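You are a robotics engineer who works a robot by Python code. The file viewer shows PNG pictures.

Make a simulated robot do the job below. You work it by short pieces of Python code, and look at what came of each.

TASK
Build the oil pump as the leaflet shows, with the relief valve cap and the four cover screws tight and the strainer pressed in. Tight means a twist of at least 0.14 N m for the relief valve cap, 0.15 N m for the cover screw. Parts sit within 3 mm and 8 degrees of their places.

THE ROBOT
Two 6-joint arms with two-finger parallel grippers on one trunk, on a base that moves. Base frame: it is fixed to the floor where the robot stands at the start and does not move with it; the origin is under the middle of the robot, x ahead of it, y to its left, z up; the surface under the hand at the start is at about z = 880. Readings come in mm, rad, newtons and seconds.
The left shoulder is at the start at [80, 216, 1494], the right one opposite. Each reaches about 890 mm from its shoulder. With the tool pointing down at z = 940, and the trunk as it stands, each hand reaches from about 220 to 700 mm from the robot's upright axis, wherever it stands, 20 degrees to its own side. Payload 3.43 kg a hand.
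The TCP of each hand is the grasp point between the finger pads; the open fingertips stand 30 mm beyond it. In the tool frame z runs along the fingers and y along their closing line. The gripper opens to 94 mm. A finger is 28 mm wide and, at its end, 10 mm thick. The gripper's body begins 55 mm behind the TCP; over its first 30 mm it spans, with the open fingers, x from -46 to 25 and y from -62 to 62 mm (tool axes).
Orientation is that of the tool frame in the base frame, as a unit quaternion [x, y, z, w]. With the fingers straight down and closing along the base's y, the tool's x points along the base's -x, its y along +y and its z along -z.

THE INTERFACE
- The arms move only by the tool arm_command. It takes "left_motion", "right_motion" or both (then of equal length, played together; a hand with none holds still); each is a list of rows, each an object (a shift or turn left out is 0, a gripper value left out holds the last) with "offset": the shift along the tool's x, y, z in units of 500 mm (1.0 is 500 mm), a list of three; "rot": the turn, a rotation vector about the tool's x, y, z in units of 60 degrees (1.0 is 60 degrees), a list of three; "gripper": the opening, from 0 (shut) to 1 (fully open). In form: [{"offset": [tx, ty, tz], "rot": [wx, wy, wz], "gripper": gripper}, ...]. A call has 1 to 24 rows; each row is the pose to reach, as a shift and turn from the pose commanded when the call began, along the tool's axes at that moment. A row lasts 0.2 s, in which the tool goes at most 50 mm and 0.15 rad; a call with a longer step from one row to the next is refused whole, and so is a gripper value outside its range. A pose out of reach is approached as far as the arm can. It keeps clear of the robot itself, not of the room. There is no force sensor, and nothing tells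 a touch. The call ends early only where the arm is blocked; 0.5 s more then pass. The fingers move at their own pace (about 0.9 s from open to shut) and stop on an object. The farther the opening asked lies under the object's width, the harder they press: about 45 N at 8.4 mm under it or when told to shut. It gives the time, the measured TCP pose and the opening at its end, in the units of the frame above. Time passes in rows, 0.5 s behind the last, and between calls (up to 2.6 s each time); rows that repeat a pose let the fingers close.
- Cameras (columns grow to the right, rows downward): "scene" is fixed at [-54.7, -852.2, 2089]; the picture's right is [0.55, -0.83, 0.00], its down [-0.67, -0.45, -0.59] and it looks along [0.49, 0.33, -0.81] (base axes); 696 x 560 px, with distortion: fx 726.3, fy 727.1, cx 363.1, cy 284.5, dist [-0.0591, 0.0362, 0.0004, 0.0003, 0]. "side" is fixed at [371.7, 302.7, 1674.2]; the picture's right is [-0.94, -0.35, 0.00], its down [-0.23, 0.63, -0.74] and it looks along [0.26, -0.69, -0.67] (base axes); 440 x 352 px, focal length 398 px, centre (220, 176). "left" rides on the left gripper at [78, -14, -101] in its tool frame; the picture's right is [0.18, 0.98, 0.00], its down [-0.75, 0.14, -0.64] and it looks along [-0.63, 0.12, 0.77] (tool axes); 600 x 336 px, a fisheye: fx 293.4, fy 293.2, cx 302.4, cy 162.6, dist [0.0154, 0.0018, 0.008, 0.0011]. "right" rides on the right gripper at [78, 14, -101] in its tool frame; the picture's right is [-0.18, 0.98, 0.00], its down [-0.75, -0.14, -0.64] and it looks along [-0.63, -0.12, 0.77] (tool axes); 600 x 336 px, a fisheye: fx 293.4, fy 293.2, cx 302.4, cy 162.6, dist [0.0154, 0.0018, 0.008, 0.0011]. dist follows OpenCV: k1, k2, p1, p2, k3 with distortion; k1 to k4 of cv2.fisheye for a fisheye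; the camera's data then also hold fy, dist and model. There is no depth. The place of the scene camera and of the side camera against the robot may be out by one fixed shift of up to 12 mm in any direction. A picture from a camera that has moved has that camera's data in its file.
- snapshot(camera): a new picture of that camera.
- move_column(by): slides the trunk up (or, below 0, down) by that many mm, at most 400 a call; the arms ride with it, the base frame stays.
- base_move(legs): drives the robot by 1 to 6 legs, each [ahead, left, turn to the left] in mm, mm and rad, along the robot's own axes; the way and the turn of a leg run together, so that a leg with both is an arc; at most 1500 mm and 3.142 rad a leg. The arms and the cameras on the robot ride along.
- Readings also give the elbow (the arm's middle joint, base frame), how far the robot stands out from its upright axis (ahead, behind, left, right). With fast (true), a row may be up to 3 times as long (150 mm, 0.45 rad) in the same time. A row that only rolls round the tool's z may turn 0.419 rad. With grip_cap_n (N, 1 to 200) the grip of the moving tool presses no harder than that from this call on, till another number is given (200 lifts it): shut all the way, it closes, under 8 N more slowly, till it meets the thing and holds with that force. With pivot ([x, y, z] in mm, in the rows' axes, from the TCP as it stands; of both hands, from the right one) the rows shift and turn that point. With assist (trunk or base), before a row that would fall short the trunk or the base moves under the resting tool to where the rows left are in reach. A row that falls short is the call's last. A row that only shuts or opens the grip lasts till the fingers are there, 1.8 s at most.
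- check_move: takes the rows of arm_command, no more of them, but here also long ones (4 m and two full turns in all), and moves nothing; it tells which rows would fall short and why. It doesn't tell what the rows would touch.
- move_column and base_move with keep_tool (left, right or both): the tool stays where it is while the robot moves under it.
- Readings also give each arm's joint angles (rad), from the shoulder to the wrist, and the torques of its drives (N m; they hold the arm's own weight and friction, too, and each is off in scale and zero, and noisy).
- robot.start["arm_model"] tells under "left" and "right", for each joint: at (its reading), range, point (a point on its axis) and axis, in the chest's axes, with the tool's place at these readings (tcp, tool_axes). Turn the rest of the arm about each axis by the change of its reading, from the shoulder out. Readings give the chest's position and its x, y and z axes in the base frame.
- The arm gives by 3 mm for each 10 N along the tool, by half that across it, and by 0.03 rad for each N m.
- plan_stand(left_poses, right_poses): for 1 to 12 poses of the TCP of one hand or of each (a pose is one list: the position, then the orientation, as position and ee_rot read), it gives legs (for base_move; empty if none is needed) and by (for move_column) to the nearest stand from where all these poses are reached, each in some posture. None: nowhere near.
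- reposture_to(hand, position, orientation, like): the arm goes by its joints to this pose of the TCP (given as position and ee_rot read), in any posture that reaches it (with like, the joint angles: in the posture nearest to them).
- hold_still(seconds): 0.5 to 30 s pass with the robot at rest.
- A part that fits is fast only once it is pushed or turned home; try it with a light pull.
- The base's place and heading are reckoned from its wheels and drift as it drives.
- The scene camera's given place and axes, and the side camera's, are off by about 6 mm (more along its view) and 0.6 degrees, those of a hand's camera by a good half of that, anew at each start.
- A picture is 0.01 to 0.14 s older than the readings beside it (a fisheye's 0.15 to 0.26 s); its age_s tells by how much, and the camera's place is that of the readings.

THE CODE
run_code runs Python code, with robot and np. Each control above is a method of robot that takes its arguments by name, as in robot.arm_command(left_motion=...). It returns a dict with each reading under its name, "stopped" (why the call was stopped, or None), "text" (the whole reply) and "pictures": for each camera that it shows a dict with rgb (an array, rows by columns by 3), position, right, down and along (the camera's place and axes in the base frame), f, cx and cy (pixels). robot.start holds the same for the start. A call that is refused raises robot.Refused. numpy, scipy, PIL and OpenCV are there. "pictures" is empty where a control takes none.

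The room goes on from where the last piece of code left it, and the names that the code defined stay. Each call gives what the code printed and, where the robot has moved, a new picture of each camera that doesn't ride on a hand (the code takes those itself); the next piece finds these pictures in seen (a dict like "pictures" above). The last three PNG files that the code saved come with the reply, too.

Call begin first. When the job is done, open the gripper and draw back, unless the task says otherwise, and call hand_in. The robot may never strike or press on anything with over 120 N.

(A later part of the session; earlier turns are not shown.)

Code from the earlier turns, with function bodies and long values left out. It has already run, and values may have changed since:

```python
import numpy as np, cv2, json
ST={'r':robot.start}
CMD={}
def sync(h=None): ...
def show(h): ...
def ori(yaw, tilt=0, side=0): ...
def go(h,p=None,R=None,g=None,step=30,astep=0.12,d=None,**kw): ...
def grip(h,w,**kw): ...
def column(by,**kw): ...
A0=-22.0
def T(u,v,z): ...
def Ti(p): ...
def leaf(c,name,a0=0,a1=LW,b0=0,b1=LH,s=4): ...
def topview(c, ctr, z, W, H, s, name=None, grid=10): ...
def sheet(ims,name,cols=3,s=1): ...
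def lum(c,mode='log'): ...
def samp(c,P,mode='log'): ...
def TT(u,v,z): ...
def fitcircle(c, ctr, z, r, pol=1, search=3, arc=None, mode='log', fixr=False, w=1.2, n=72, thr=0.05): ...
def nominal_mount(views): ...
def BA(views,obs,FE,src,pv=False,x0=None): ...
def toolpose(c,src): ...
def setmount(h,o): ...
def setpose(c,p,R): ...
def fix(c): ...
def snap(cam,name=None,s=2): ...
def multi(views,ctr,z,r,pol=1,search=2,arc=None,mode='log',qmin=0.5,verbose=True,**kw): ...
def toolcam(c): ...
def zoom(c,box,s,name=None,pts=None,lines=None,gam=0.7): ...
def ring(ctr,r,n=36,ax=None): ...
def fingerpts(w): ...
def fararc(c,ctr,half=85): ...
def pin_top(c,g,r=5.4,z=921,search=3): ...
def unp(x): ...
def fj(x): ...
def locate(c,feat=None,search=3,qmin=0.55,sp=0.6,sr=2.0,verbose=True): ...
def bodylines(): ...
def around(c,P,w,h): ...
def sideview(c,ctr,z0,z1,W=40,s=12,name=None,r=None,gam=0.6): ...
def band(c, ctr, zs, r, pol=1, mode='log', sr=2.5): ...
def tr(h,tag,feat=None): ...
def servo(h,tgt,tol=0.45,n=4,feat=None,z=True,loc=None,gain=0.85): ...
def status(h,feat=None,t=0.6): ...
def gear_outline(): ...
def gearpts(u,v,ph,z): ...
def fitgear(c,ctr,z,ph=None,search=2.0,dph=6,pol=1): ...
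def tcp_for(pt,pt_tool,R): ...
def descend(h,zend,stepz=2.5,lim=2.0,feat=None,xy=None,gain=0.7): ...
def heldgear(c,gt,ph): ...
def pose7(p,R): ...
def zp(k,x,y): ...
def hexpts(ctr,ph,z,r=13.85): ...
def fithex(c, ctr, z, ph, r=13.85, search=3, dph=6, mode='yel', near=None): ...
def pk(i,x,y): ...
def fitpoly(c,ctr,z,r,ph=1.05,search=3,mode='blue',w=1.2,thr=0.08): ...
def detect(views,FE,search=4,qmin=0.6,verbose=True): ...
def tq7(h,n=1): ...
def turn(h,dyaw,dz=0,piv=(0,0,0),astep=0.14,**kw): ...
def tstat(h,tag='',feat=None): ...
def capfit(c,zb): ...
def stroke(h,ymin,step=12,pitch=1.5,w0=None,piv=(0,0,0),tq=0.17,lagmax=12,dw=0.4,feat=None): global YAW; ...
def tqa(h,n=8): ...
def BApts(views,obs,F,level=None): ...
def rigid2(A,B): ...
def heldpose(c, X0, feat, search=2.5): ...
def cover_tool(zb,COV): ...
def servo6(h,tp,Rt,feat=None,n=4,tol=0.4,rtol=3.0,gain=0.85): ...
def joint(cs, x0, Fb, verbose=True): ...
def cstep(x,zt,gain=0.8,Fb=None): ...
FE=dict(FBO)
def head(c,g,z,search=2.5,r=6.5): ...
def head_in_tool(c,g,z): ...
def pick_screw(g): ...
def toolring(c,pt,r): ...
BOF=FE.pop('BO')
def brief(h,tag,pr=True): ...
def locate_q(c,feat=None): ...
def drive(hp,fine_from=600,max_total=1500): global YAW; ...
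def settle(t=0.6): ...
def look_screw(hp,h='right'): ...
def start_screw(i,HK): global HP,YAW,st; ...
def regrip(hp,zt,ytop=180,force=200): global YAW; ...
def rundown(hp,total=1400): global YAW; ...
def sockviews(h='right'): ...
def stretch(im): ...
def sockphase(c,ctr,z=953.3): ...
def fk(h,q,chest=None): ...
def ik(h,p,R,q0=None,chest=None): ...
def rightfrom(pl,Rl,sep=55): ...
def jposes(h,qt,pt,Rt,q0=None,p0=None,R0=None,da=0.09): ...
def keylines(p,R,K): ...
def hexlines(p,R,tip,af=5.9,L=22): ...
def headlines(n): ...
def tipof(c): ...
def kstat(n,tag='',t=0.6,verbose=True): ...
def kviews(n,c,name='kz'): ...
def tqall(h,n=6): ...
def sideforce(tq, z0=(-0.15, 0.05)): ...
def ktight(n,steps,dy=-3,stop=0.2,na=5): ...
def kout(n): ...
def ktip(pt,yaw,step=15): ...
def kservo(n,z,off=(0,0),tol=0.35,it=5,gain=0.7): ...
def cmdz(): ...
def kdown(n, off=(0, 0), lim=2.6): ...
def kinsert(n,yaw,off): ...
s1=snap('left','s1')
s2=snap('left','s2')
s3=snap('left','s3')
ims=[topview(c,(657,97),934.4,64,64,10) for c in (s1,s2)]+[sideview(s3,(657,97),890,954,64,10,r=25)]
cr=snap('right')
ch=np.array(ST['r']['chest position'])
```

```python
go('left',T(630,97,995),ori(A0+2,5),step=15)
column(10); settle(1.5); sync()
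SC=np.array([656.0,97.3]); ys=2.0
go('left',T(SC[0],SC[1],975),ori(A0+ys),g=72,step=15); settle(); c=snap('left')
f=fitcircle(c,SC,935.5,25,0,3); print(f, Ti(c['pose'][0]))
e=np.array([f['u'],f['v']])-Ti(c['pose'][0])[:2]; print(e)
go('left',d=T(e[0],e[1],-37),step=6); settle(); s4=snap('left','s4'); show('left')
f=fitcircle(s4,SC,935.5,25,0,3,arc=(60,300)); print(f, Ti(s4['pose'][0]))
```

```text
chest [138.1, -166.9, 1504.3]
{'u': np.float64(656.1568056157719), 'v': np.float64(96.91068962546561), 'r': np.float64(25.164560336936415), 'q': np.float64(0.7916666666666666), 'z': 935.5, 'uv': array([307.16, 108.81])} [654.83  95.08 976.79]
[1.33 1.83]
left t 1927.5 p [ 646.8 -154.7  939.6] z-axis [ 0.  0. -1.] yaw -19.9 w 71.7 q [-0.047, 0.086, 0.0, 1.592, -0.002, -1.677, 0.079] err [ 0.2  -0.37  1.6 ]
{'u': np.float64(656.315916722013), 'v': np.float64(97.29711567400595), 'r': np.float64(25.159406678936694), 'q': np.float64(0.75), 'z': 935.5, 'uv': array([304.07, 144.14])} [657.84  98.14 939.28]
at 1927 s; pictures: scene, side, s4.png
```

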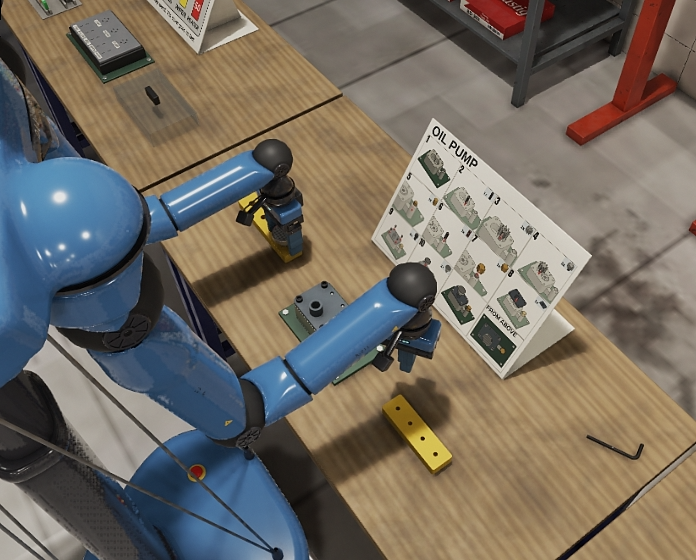

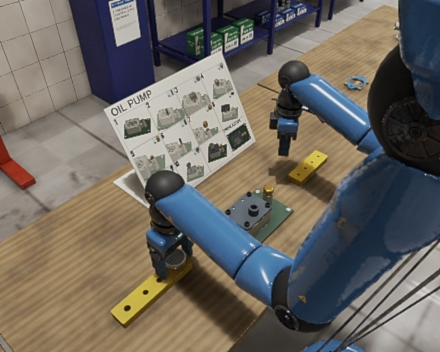

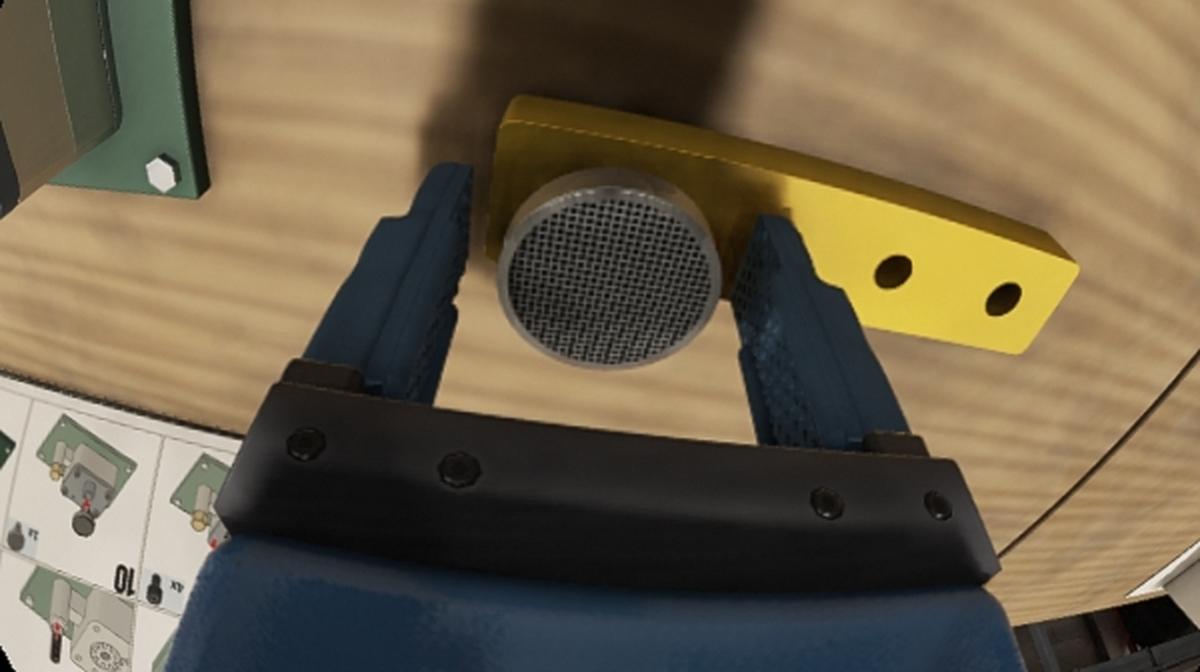

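```python
go('left',d=T(-1.2,-0.8,-0.5),step=2); settle()
print(grip('left',0,grip_cap_n=45)); settle(0.8); show('left'); s5=snap('left')
for d in (4,6,8,10):
    go('left',d=[0,0,d],step=2,soft=True); settle(0.5); r=ST['r']; print('dz %.1f'%(r['left_position'][2]-CMD['left'][0][2]),r['left_joint torques'],r['left_width'])
    if r['left_position'][2]-CMD['left'][0][2]<-3: break
s6=snap('left','s6')
```

```text
49.0
left t 1930.5 p [ 645.8 -155.2  939. ] z-axis [ 0.  0. -1.] yaw -19.9 w 49.0 q [-0.045, 0.082, 0.0, 1.597, -0.003, -1.679, 0.079] err [ 0.61 -0.58  1.5 ]
dz 0.7 [-1.11, 10.1, 1.8, 6.82, -0.17, 0.06, -0.01] 49.0
dz 0.2 [-1.01, 10.57, 1.38, 6.9, -0.18, -0.04, -0.06] 49.0
dz -0.6 [-0.98, 9.73, 1.92, 6.29, -0.19, 0.07, -0.08] 49.0
dz 2.4 [-1.26, 10.07, 2.0, 6.48, -0.28, 0.09, -0.03] 49.0
at 1937 s; pictures: scene, side, s6.png
```

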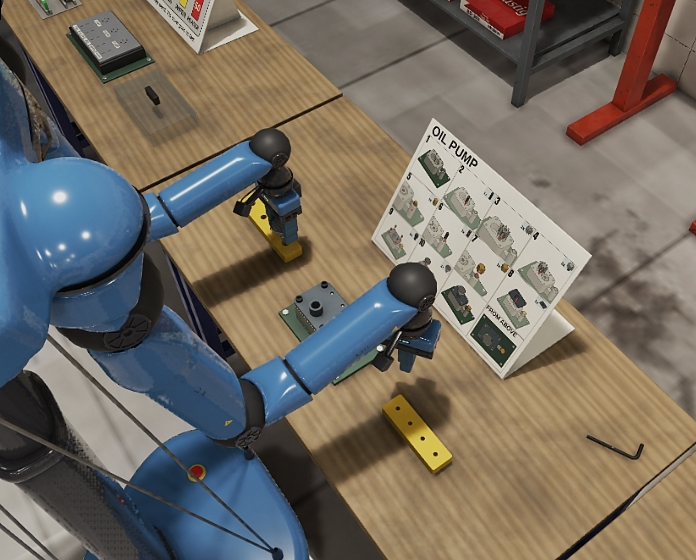

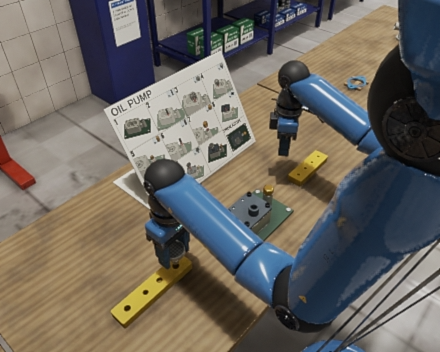

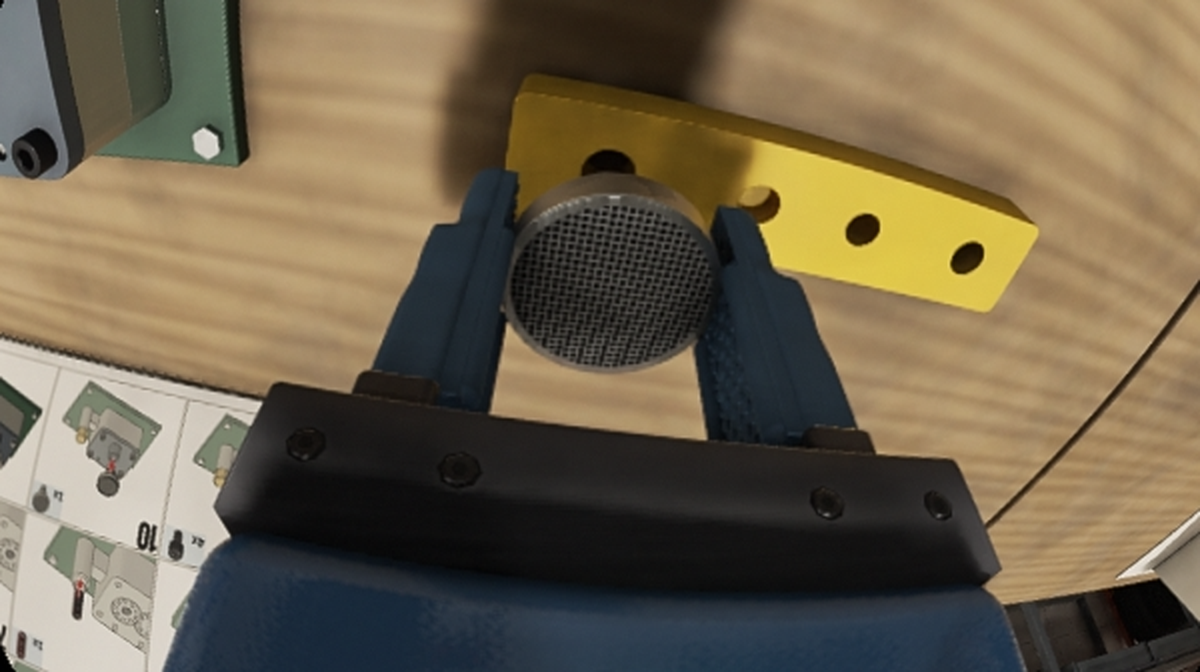

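```python
go('left',T(645,80,1010),ori(A0+0),step=12)
go('left',T(610,-20,1028),ori(A0-1.5),step=15)
go('right',T(660,-290,975),ori(A0+45),step=20)
settle(); cl=locate(snap('left')); cr=locate(snap('right')); show('left')
p=Ti(cl['pose'][0]); print(p)
sheet([sideview(cr,p[:2],955,1035,70,9,r=8),np.vstack([cl['rgb'],cr['rgb']])],'kz',2)
```

```text
locate left ['DR', 'DL'] corr [-1.05 -0.05  0.09 -0.34  0.55 -0.48] res 0.09 tcp [ 609.93  -22.42 1028.9 ]
locate right ['bNR', 'bFR'] corr [ 0.1   0.5  -0.64  0.06  0.12 -0.2 ] res 0.04 tcp [ 660.72 -290.61  974.82]
left t 1941.4 p [ 557.7 -247.3 1028.5] z-axis [-0.  0. -1.] yaw -23.3 w 49.0 q [-0.382, 0.056, 0.0, 1.913, 0.002, -1.969, 0.354] err [-0.39 -0.25  0.5 ]
[ 609.93  -22.42 1028.9 ]
at 1941 s; pictures: scene, side, kz.png
```

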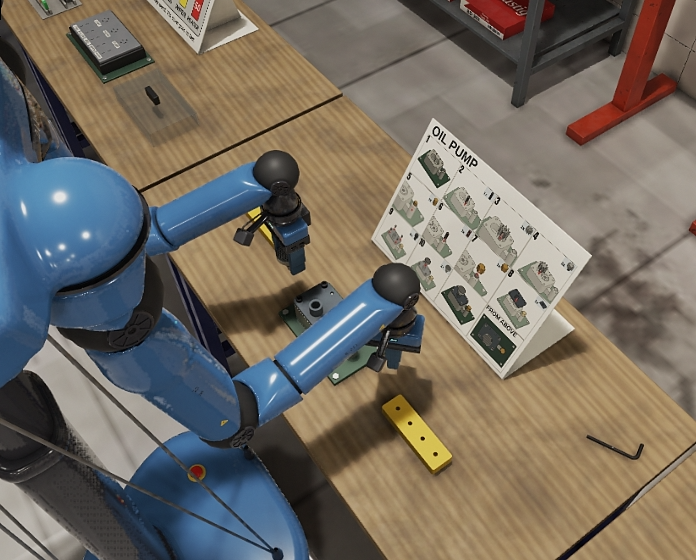

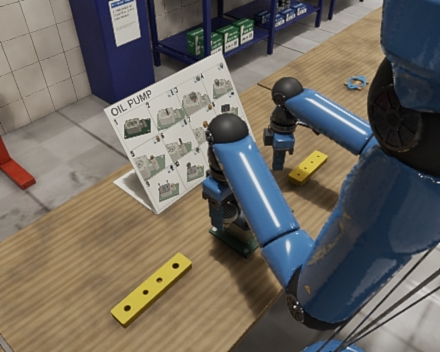

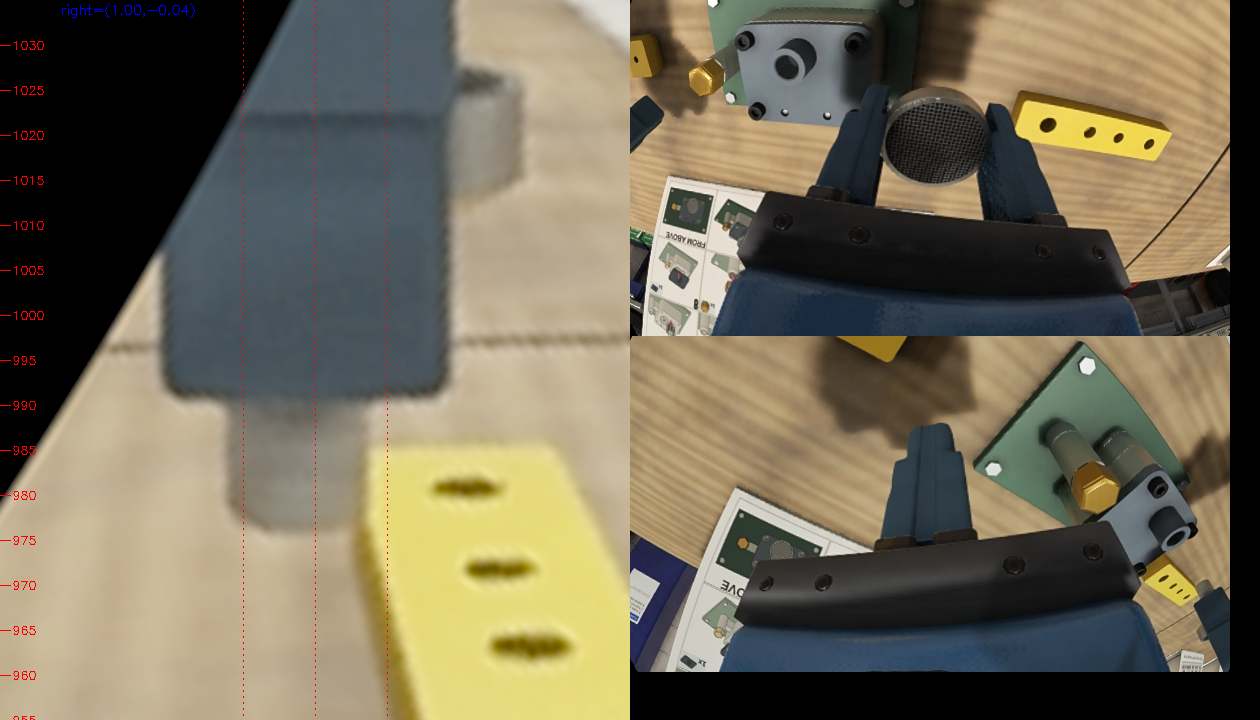

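```python
def disc_in_tool(c,zt=3.3):
    p,R=c['pose']; P=Ti(p+R.apply([0,0,zt])); f=fitcircle(c,P[:2],P[2],25,0,2.5,arc=(-70,70)); g=fitcircle(c,P[:2],P[2],25,0,2.5)
    return [None if k is None else np.r_[R.inv().apply(T(k['u'],k['v'],P[2])-p),k['r'],k['q']].round(2) for k in (f,g)]
for c in (s5,s6,cl): print(disc_in_tool(c))
BC=np.array([604.4,-117.0]); STP=np.array([1.0,0,50.6]); R=ori(A0-1.5)
go('left',T(*tcp_for([BC[0]-1.0,BC[1]+1.3,973.5],STP,R)),R,step=12)
go('right',T(660,-290,975),ori(A0+52),step=20)
def sstat(tag='',t=0.6):
    settle(t); c=locate(snap('left'),verbose=False); p,R=c['pose']; r=ST['r']
    c['e']=Ti(p+R.apply(STP))-np.r_[BC,967.4]; cm=Ti(CMD['left'][0]+CMD['left'][1].apply(STP))-np.r_[BC,967.4]
    print(tag,'n',c['n'],'tip-boss',c['e'],'true-cmd',c['e']-cm,'meas z %.1f'%(r['left_position'][2]-CMD['left'][0][2]),'w',r['left_width'],'tq',np.array(r['left_joint torques'])[[1,3,4,5,6]]); return c
def sviews(c):
    cr=locate(snap('right'),verbose=False); an=np.linspace(0,2*np.pi,60)
    L=[TT(BC[0]+r*np.cos(an),BC[1]+r*np.sin(an),967.4) for r in (13,8.55)]
    sheet([sideview(cr,BC,945,1010,60,10,r=13),zoom(c,(255,40,355,150),6,lines=L,gam=0.5),np.vstack([c['rgb'],cr['rgb']])],'kz',3); return cr
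c=sstat(); cr=sviews(c)
```

```text
[array([ 0.37, -0.44,  3.3 , 24.76,  0.9 ]), array([ 0.69, -0.45,  3.3 , 24.97,  0.69])]
[array([ 0.13, -0.47,  3.3 , 24.59,  0.9 ]), array([ 0.7 , -0.34,  3.3 , 25.05,  0.69])]
[array([ 1.97,  1.13,  3.3 , 24.51,  0.56]), array([ 0.56, -0.19,  3.3 , 25.04,  0.5 ])]
locate: too few ['bNL']
 n 1 tip-boss [0.16 1.77 6.2 ] true-cmd [1.16 0.47 0.1 ] meas z 0.6 w 49.0 tq [10.85  6.95 -0.18  0.09  0.03]
at 1945 s; pictures: scene, side, kz.png
```

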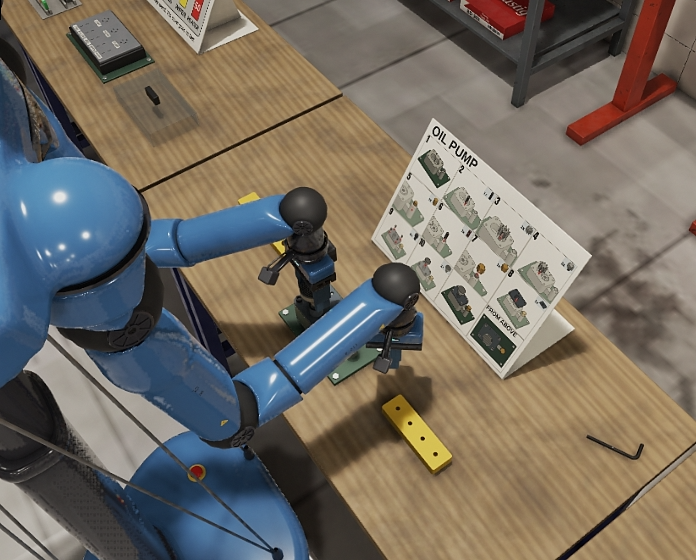

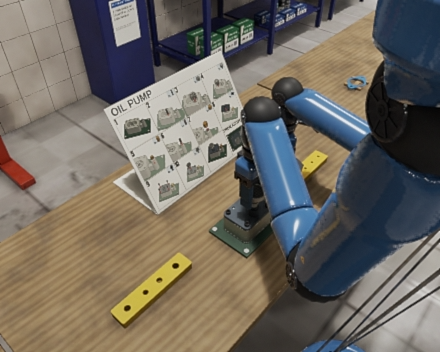

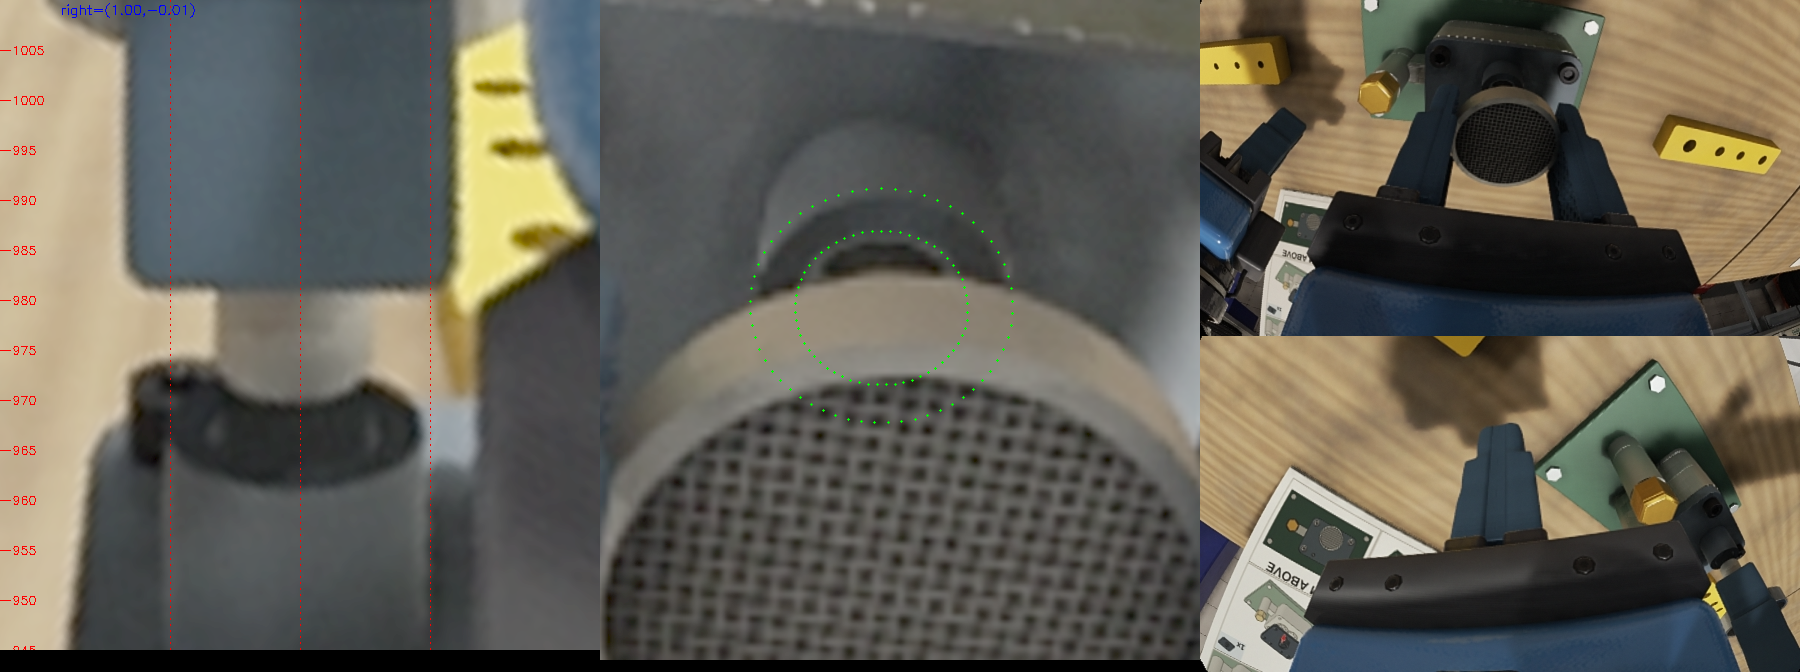

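```python
STP=np.array([0.7,-0.35,50.6])
go('left',d=T(0,-1.0,-3.5),step=2); c=sstat()
for i in range(5):
    go('left',d=[0,0,-1.7],step=1.7,soft=True); c=sstat()
    if ST['r']['left_position'][2]-CMD['left'][0][2]>2.8: break
cr=sviews(c)
```

```text
locate: too few ['bNL']
 n 1 tip-boss [ 1.54 -2.22  3.09] true-cmd [ 2.25 -2.16  0.49] meas z 0.4 w 49.0 tq [11.24  6.84 -0.13  0.06 -0.03]
 n 2 tip-boss [ 1.42 -1.59  1.48] true-cmd [ 2.13 -1.53  0.58] meas z 0.9 w 49.0 tq [11.05  6.76 -0.16  0.09 -0.02]
locate: too few ['bNL']
 n 1 tip-boss [ 1.18 -2.05  1.05] true-cmd [ 1.89 -2.    1.85] meas z 2.1 w 49.0 tq [ 9.61  5.55  0.05  0.14 -0.02]
locate: too few ['bNL']
 n 1 tip-boss [ 1.03 -2.1   1.18] true-cmd [ 1.74 -2.04  3.68] meas z 3.8 w 49.0 tq [10.62  5.91 -0.05  0.07 -0.03]
at 1950 s; pictures: scene, side, kz.png
```

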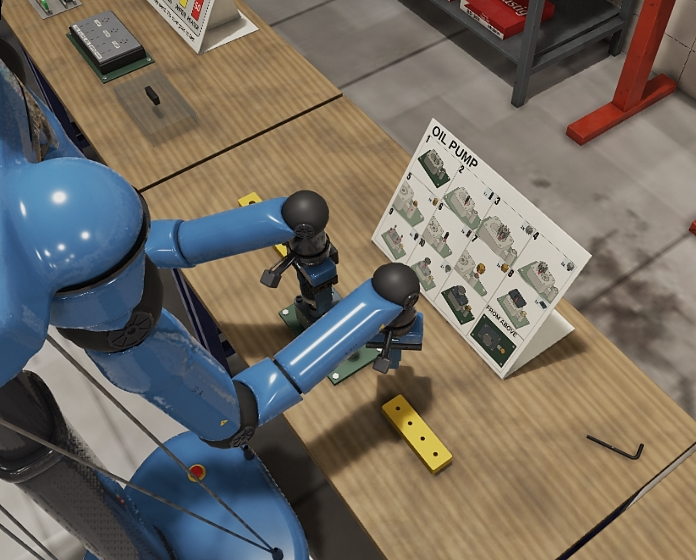

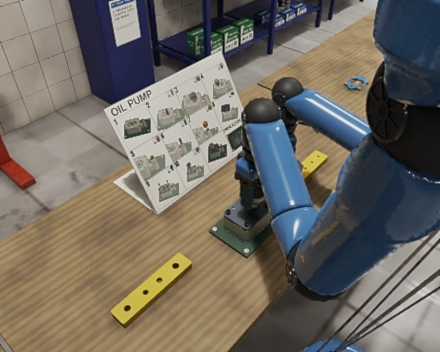

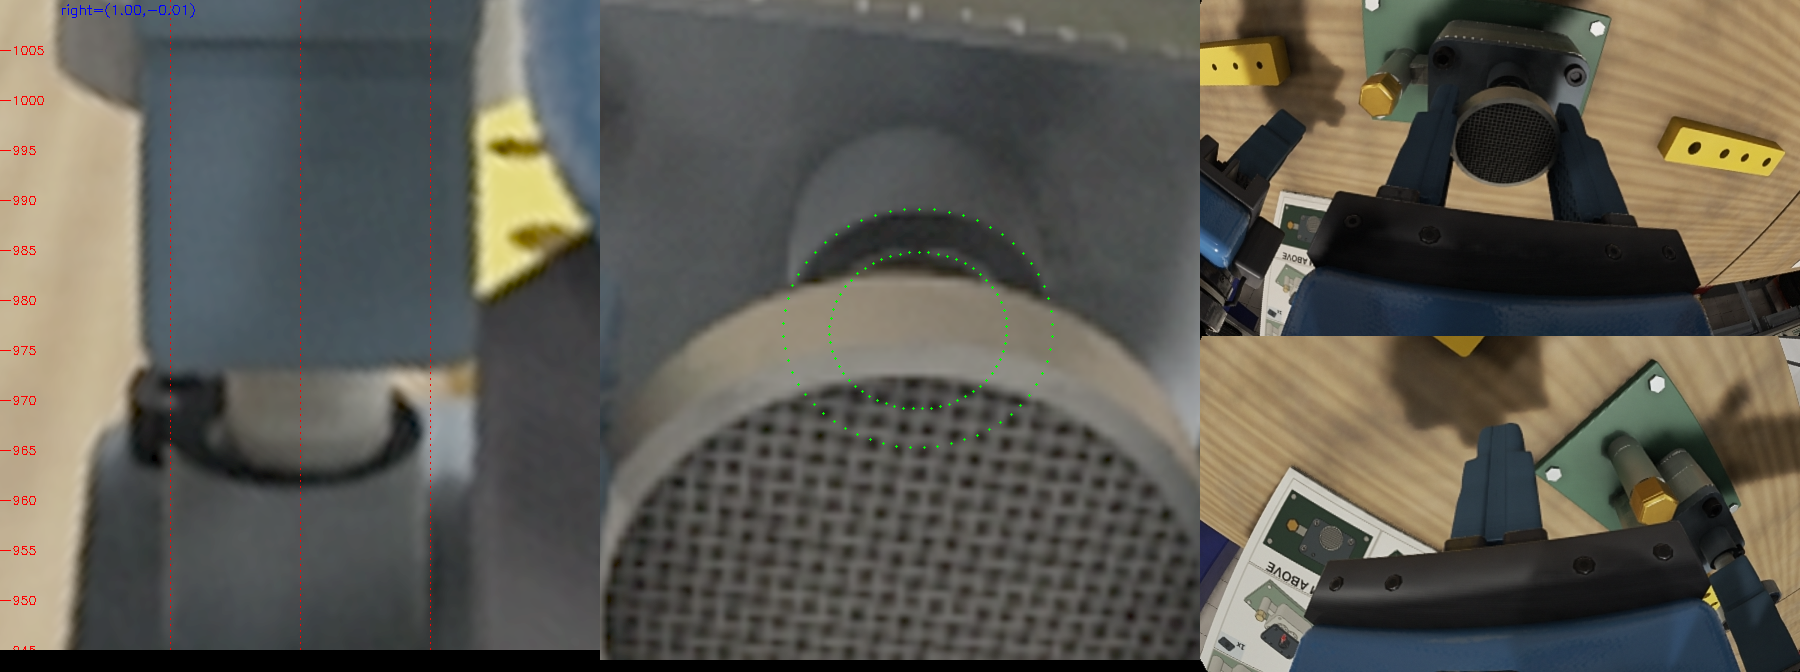

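```python
def sstat(tag='',t=0.6):
    settle(t); c=locate_q(snap('left')); p,R=c['pose']; r=ST['r']
    f=fitcircle(c,BC,967.4,13,1,2.0,arc=(120,240),fixr=True,thr=0.03)
    b=BC if f is None else np.array([f['u'],f['v']])
    c['e']=Ti(p+R.apply(STP))-np.r_[b,967.4]; cm=Ti(CMD['left'][0]+CMD['left'][1].apply(STP))-np.r_[BC,967.4]
    print(tag,'n',c['n'],'q',None if f is None else round(f['q'],2),'bfit',b-BC,'tip-boss',c['e'],'true-cmd',c['e']-cm,'meas z %.1f'%(r['left_position'][2]-CMD['left'][0][2]),'w',r['left_width'],'tq',np.array(r['left_joint torques'])[[1,3,4,5,6]]); return c
c=sstat('now')
go('left',d=[0,0,4.5],step=2,soft=True); c=sstat('up')
for i in range(4):
    e=c['e'][:2]
    if np.hypot(*e)<0.5: break
    go('left',d=T(*(-e*0.6),0),soft=True); c=sstat('servo')
cr=sviews(c)
```

```text
now n 1 q 1.0 bfit [ 0.09 -0.02] tip-boss [ 0.94 -2.09  1.17] true-cmd [ 1.65 -2.03  3.67] meas z 3.8 w 49.0 tq [ 9.43  5.78 -0.16  0.1   0.04]
up n 2 q 0.97 bfit [ 0.25 -0.08] tip-boss [ 0.89 -1.85  2.81] true-cmd [ 1.6  -1.79  0.81] meas z 0.4 w 49.0 tq [11.59  6.21 -0.17  0.15  0.05]
servo n 2 q 1.0 bfit [ 0.2  -0.39] tip-boss [ 0.62 -0.37  3.75] true-cmd [ 1.86 -1.42  1.75] meas z 2.2 w 49.0 tq [11.28  6.78 -0.17  0.04  0.  ]
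servo n 2 q 1.0 bfit [ 0.12 -0.3 ] tip-boss [ 0.72 -0.45  3.77] true-cmd [ 2.33 -1.72  1.77] meas z 2.2 w 49.0 tq [11.64  6.46 -0.18  0.04  0.  ]
servo n 2 q 1.0 bfit [ 0.27 -0.26] tip-boss [0.19 0.12 2.98] true-cmd [ 2.23 -1.43  0.98] meas z 0.2 w 49.0 tq [11.12  6.62 -0.11  0.04  0.  ]
at 1955 s; pictures: scene, side, kz.png
```

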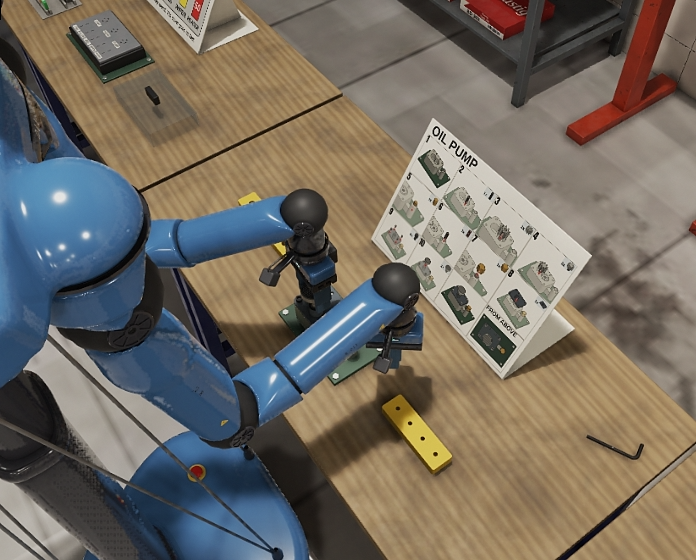

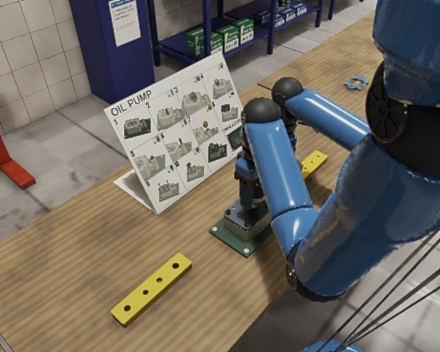

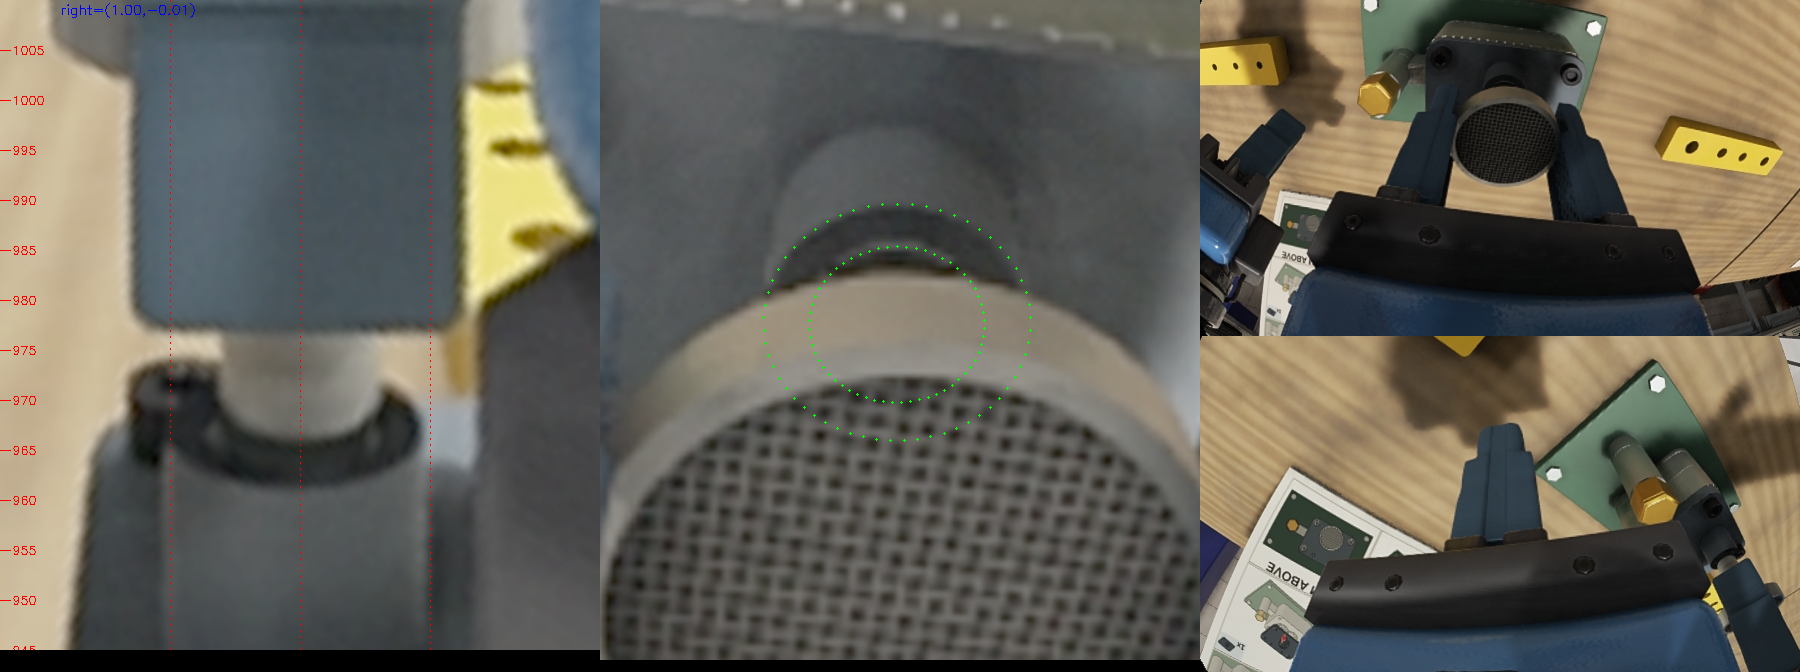

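```python
STP=np.array([0.3,-0.35,51.7])
go('left',d=T(-0.4,0,-1.0),soft=True); c=sstat()
for i in range(8):
    go('left',d=[0,0,-1.5],step=1.5,soft=True); c=sstat()
    if ST['r']['left_position'][2]-CMD['left'][0][2]>3.0: break
cr=sviews(c)
```

```text
n 2 q 0.94 bfit [ 0.19 -0.25] tip-boss [-0.41 -0.23  1.1 ] true-cmd [ 1.64 -1.76  1.2 ] meas z 0.9 w 49.0 tq [11.12  6.73 -0.16  0.03 -0.03]
 n 2 q 0.92 bfit [ 0.12 -0.06] tip-boss [-0.16 -0.29 -0.49] true-cmd [ 1.89 -1.82  1.11] meas z 1.4 w 49.0 tq [11.03  6.51 -0.2  -0.03  0.11]
 n 1 q 0.89 bfit [0.42 0.26] tip-boss [-0.11 -0.2  -1.4 ] true-cmd [ 1.93 -1.73  1.7 ] meas z 1.8 w 49.0 tq [10.99  6.82 -0.04  0.17  0.03]
 n 2 q 0.83 bfit [-0.06 -0.07] tip-boss [ 0.03  0.45 -3.62] true-cmd [ 2.08 -1.08  0.98] meas z 2.3 w 49.0 tq [11.57  6.56 -0.05  0.28  0.02]
 n 2 q 0.71 bfit [ 0.08 -0.2 ] tip-boss [-0.05  0.48 -5.9 ] true-cmd [ 2.   -1.06  0.2 ] meas z 0.6 w 49.0 tq [11.21  6.39  0.42  0.25  0.06]
 n 2 q 0.68 bfit [ 0.19 -0.22] tip-boss [-0.05  0.57 -6.39] true-cmd [ 2.   -0.96  1.21] meas z 1.7 w 49.0 tq [11.19  6.61 -0.12  0.19  0.1 ]
 n 3 q 0.57 bfit [ 0.11 -0.3 ] tip-boss [ 0.01  0.51 -7.89] true-cmd [ 2.06 -1.02  1.21] meas z 2.5 w 49.0 tq [10.9   6.44  0.42  0.14  0.04]
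 n 3 q 0.46 bfit [-0.17 -0.2 ] tip-boss [ 0.29  0.38 -9.68] true-cmd [ 2.33 -1.15  0.92] meas z 1.1 w 49.0 tq [10.88  6.91  0.44  0.28  0.  ]
 n 3 q 0.19 bfit [1.87 1.24] tip-boss [ -1.8   -1.19 -10.67] true-cmd [ 0.25 -2.72  1.43] meas z 0.8 w 49.0 tq [10.41  6.13  0.52  0.22  0.06]
at 1965 s; pictures: scene, side, kz.png
```

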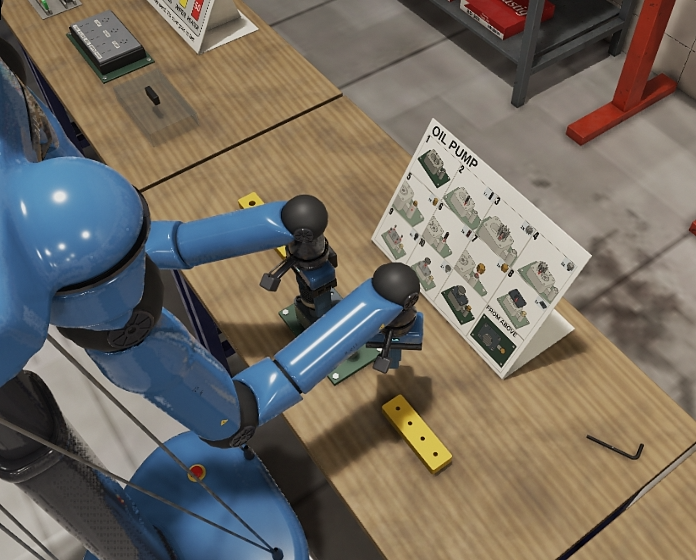

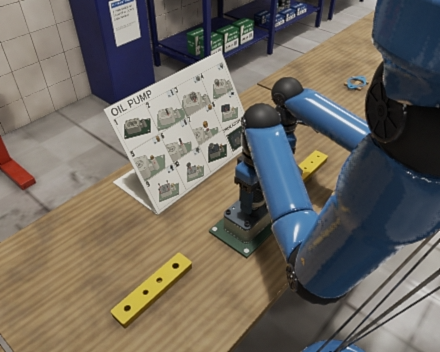

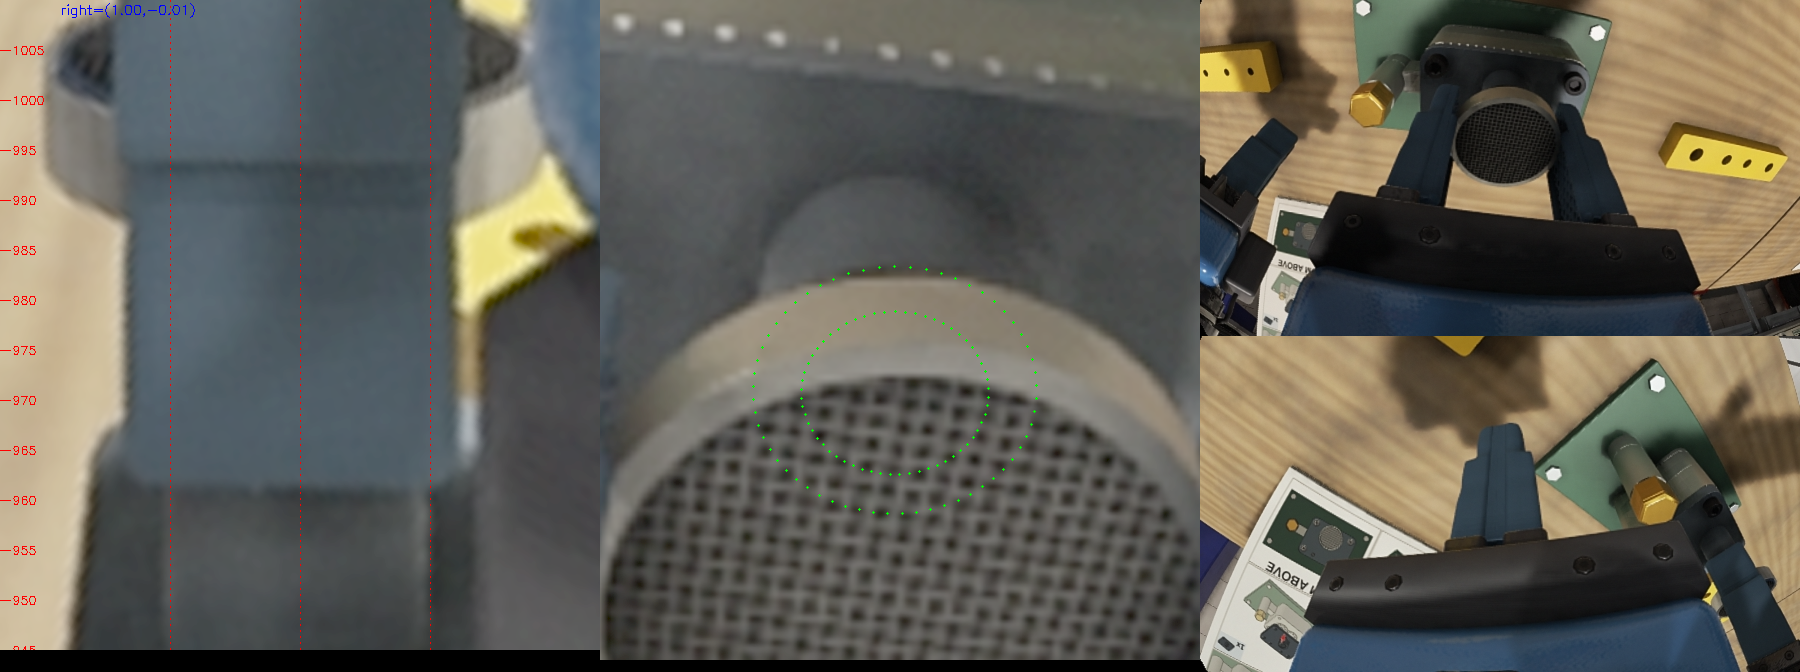

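```python
def sstat(tag='',t=0.6):
    settle(t); c=locate_q(snap('left')); p,R=c['pose']; r=ST['r']
    c['e']=Ti(p+R.apply(STP))-np.r_[BC,967.4]; cm=Ti(CMD['left'][0]+CMD['left'][1].apply(STP))-np.r_[BC,967.4]; c['give']=(c['e']-cm)[2]
    print(tag,'n',c['n'],'tip-boss',c['e'],'true-cmd',c['e']-cm,'meas z %.1f'%(r['left_position'][2]-CMD['left'][0][2]),'w',r['left_width'],'tq',np.array(r['left_joint torques'])[[1,3,4,5,6]],'disc',disc_in_tool(c)[1]); return c
for i in range(14):
    go('left',d=[0,0,-1.5],step=1.5,soft=True); c=sstat()
    if ST['r']['left_position'][2]-CMD['left'][0][2]>9.5: break
cr=sviews(c)
```

```text
n 3 tip-boss [  0.07   0.02 -11.78] true-cmd [ 2.12 -1.51  1.82] meas z 1.0 w 49.0 tq [10.87  6.81  0.49  0.24  0.  ] disc [ 2.12  1.28  3.31 24.65  0.29]
 n 3 tip-boss [  0.19   0.42 -13.69] true-cmd [ 2.24 -1.12  1.41] meas z 1.1 w 49.0 tq [10.82  7.14  0.75  0.17  0.  ] disc [ 0.66 -0.13  3.3  24.89  0.58]
 n 2 tip-boss [  0.23   0.06 -13.64] true-cmd [ 2.27 -1.47  2.96] meas z 2.6 w 48.9 tq [ 9.13  5.84  0.87  0.43 -0.05] disc [ 2.51  0.88  3.31 24.36  0.36]
 n 2 tip-boss [  0.16   0.12 -13.63] true-cmd [ 2.21 -1.42  4.47] meas z 4.1 w 48.9 tq [8.62 5.09 0.96 0.81 0.01] disc [ 2.67  1.03  3.31 24.6   0.36]
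 n 2 tip-boss [  0.08  -0.15 -13.47] true-cmd [ 2.12 -1.68  6.13] meas z 5.6 w 48.9 tq [7.97 3.73 0.79 0.73 0.02] disc [ 2.76  0.97  3.31 24.65  0.38]
 n 2 tip-boss [  0.14  -0.01 -13.53] true-cmd [ 2.19 -1.54  7.57] meas z 7.1 w 48.9 tq [ 6.61  3.06  1.03  1.09 -0.06] disc [ 2.74  0.98  3.3  24.65  0.39]
 n 2 tip-boss [  0.21  -0.15 -13.57] true-cmd [ 2.25 -1.68  9.03] meas z 8.5 w 48.9 tq [4.69 2.27 1.17 1.22 0.  ] disc [ 0.6  -0.13  3.3  24.97  0.58]
 n 2 tip-boss [  0.24  -0.09 -13.6 ] true-cmd [ 2.28 -1.62 10.5 ] meas z 10.0 w 48.9 tq [ 4.16  1.    0.62  1.21 -0.04] disc [ 0.57 -0.15  3.3  24.96  0.62]
at 1973 s; pictures: scene, side, kz.png
```

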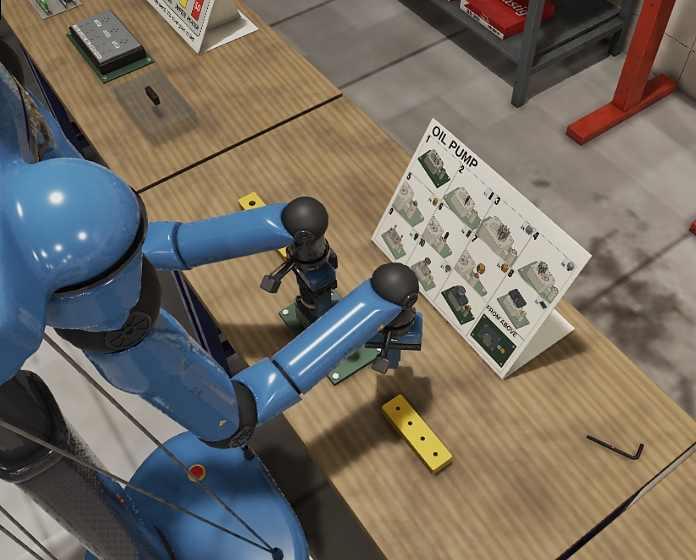

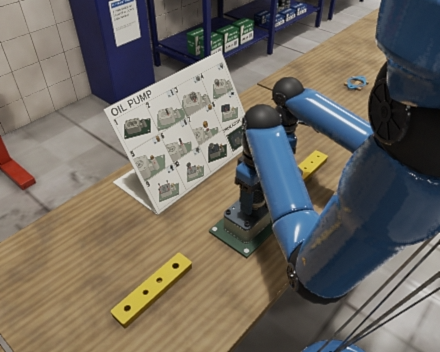

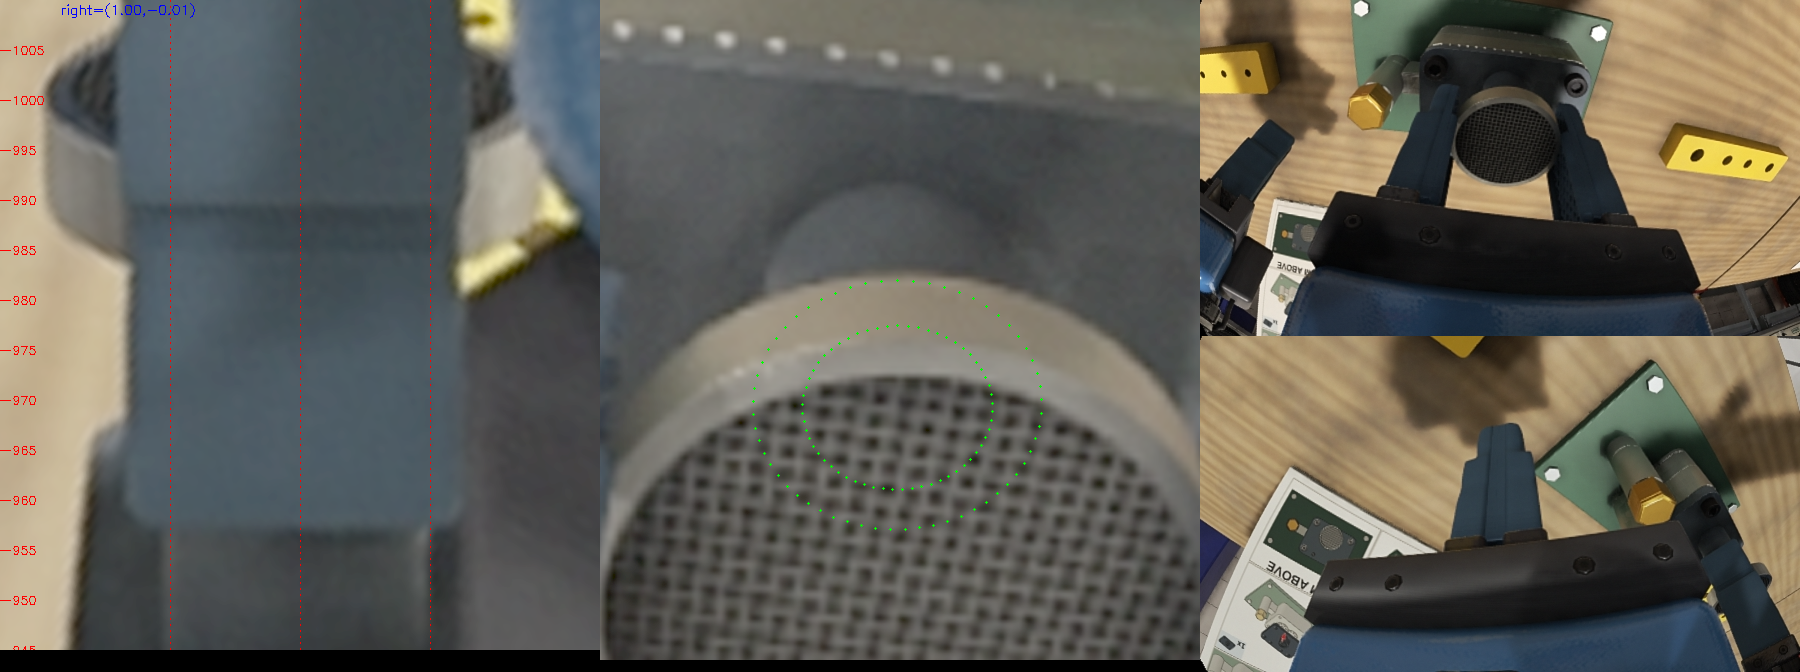

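```python
go('left',d=[0,0,6],step=1.5,soft=True); c=sstat('unload')
for i in range(5):
    go('left',d=[0,0,1.2],step=1.2,soft=True); c=sstat('pull')
    if c['e'][2]>-12.6 or c['give']<-1.0: break
```

```text
unload n 2 tip-boss [  0.24  -0.13 -13.58] true-cmd [ 2.28 -1.66  4.52] meas z 4.0 w 48.9 tq [ 8.59  4.68  0.94  0.48 -0.04] disc [ 0.57 -0.13  3.3  24.95  0.64]
pull n 2 tip-boss [  0.26  -0.11 -13.61] true-cmd [ 2.31 -1.64  3.29] meas z 2.8 w 48.9 tq [9.51 5.69 0.84 0.48 0.04] disc [ 0.58 -0.11  3.3  24.95  0.61]
pull n 2 tip-boss [  0.23  -0.12 -13.58] true-cmd [ 2.28 -1.65  2.12] meas z 1.6 w 48.9 tq [10.46  5.79  0.55  0.29 -0.06] disc [ 0.57 -0.13  3.3  24.95  0.62]
pull n 2 tip-boss [  0.24  -0.16 -13.58] true-cmd [ 2.29 -1.69  0.92] meas z 0.4 w 48.9 tq [9.29 6.4  1.28 0.06 0.05] disc [ 0.57 -0.12  3.3  24.94  0.61]
pull n 2 tip-boss [  0.13  -0.09 -13.58] true-cmd [ 2.18 -1.63 -0.28] meas z -0.8 w 48.9 tq [11.14  6.42  1.08  0.14  0.01] disc [ 0.56 -0.08  3.3  24.95  0.62]
pull n 2 tip-boss [  0.1   -0.08 -13.56] true-cmd [ 2.14 -1.61 -1.46] meas z -2.0 w 48.9 tq [11.72  6.97  0.68 -0.37  0.02] disc [ 0.56 -0.1   3.3  24.94  0.58]
at 1980 s; pictures: scene, side
```

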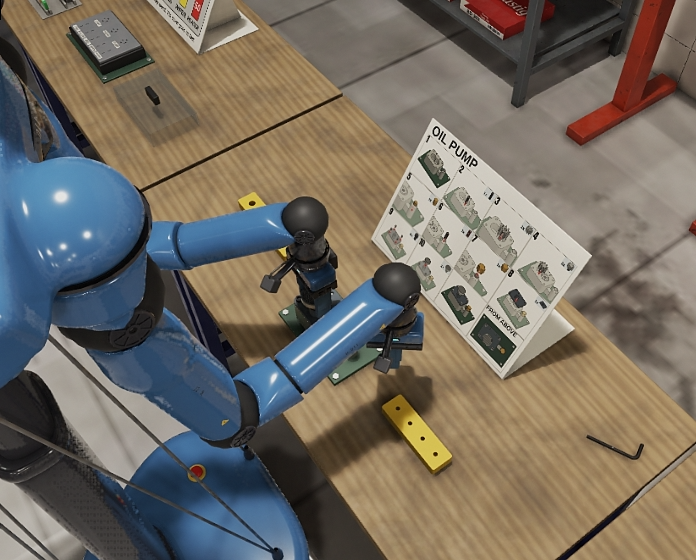

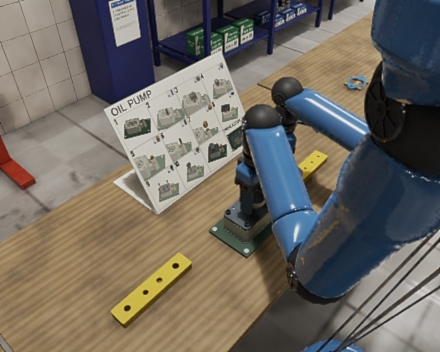

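```python
print(tqall('left',5).round(2))
for i in range(2):
    go('left',d=[0,0,0.9],step=1.2,soft=True); c=sstat('pull'); print(tqall('left',5).round(2))
    if c['e'][2]>-12.8: break
print('rose' if c['e'][2]>-12.8 else 'held')
```

```text
[-1.62 11.32  1.43  7.4   0.44 -0.37  0.01]
pull n 2 tip-boss [  0.09  -0.06 -13.57] true-cmd [ 2.14 -1.59 -2.37] meas z -2.9 w 48.9 tq [12.81  8.32  0.21 -0.7  -0.04] disc [ 2.71  0.98  3.31 24.64  0.35]
[-1.83 12.75  1.74  8.57  0.22 -0.64  0.04]
pull n 2 tip-boss [ 0.1  -0.45 -8.63] true-cmd [ 2.14 -1.98  1.67] meas z 2.1 w 48.9 tq [11.42  6.   -0.15  0.15  0.04] disc [ 0.58 -0.19  3.3  24.94  0.61]
[-0.92 11.14  1.49  6.61 -0.17  0.09  0.01]
rose
at 1989 s; pictures: scene, side
```

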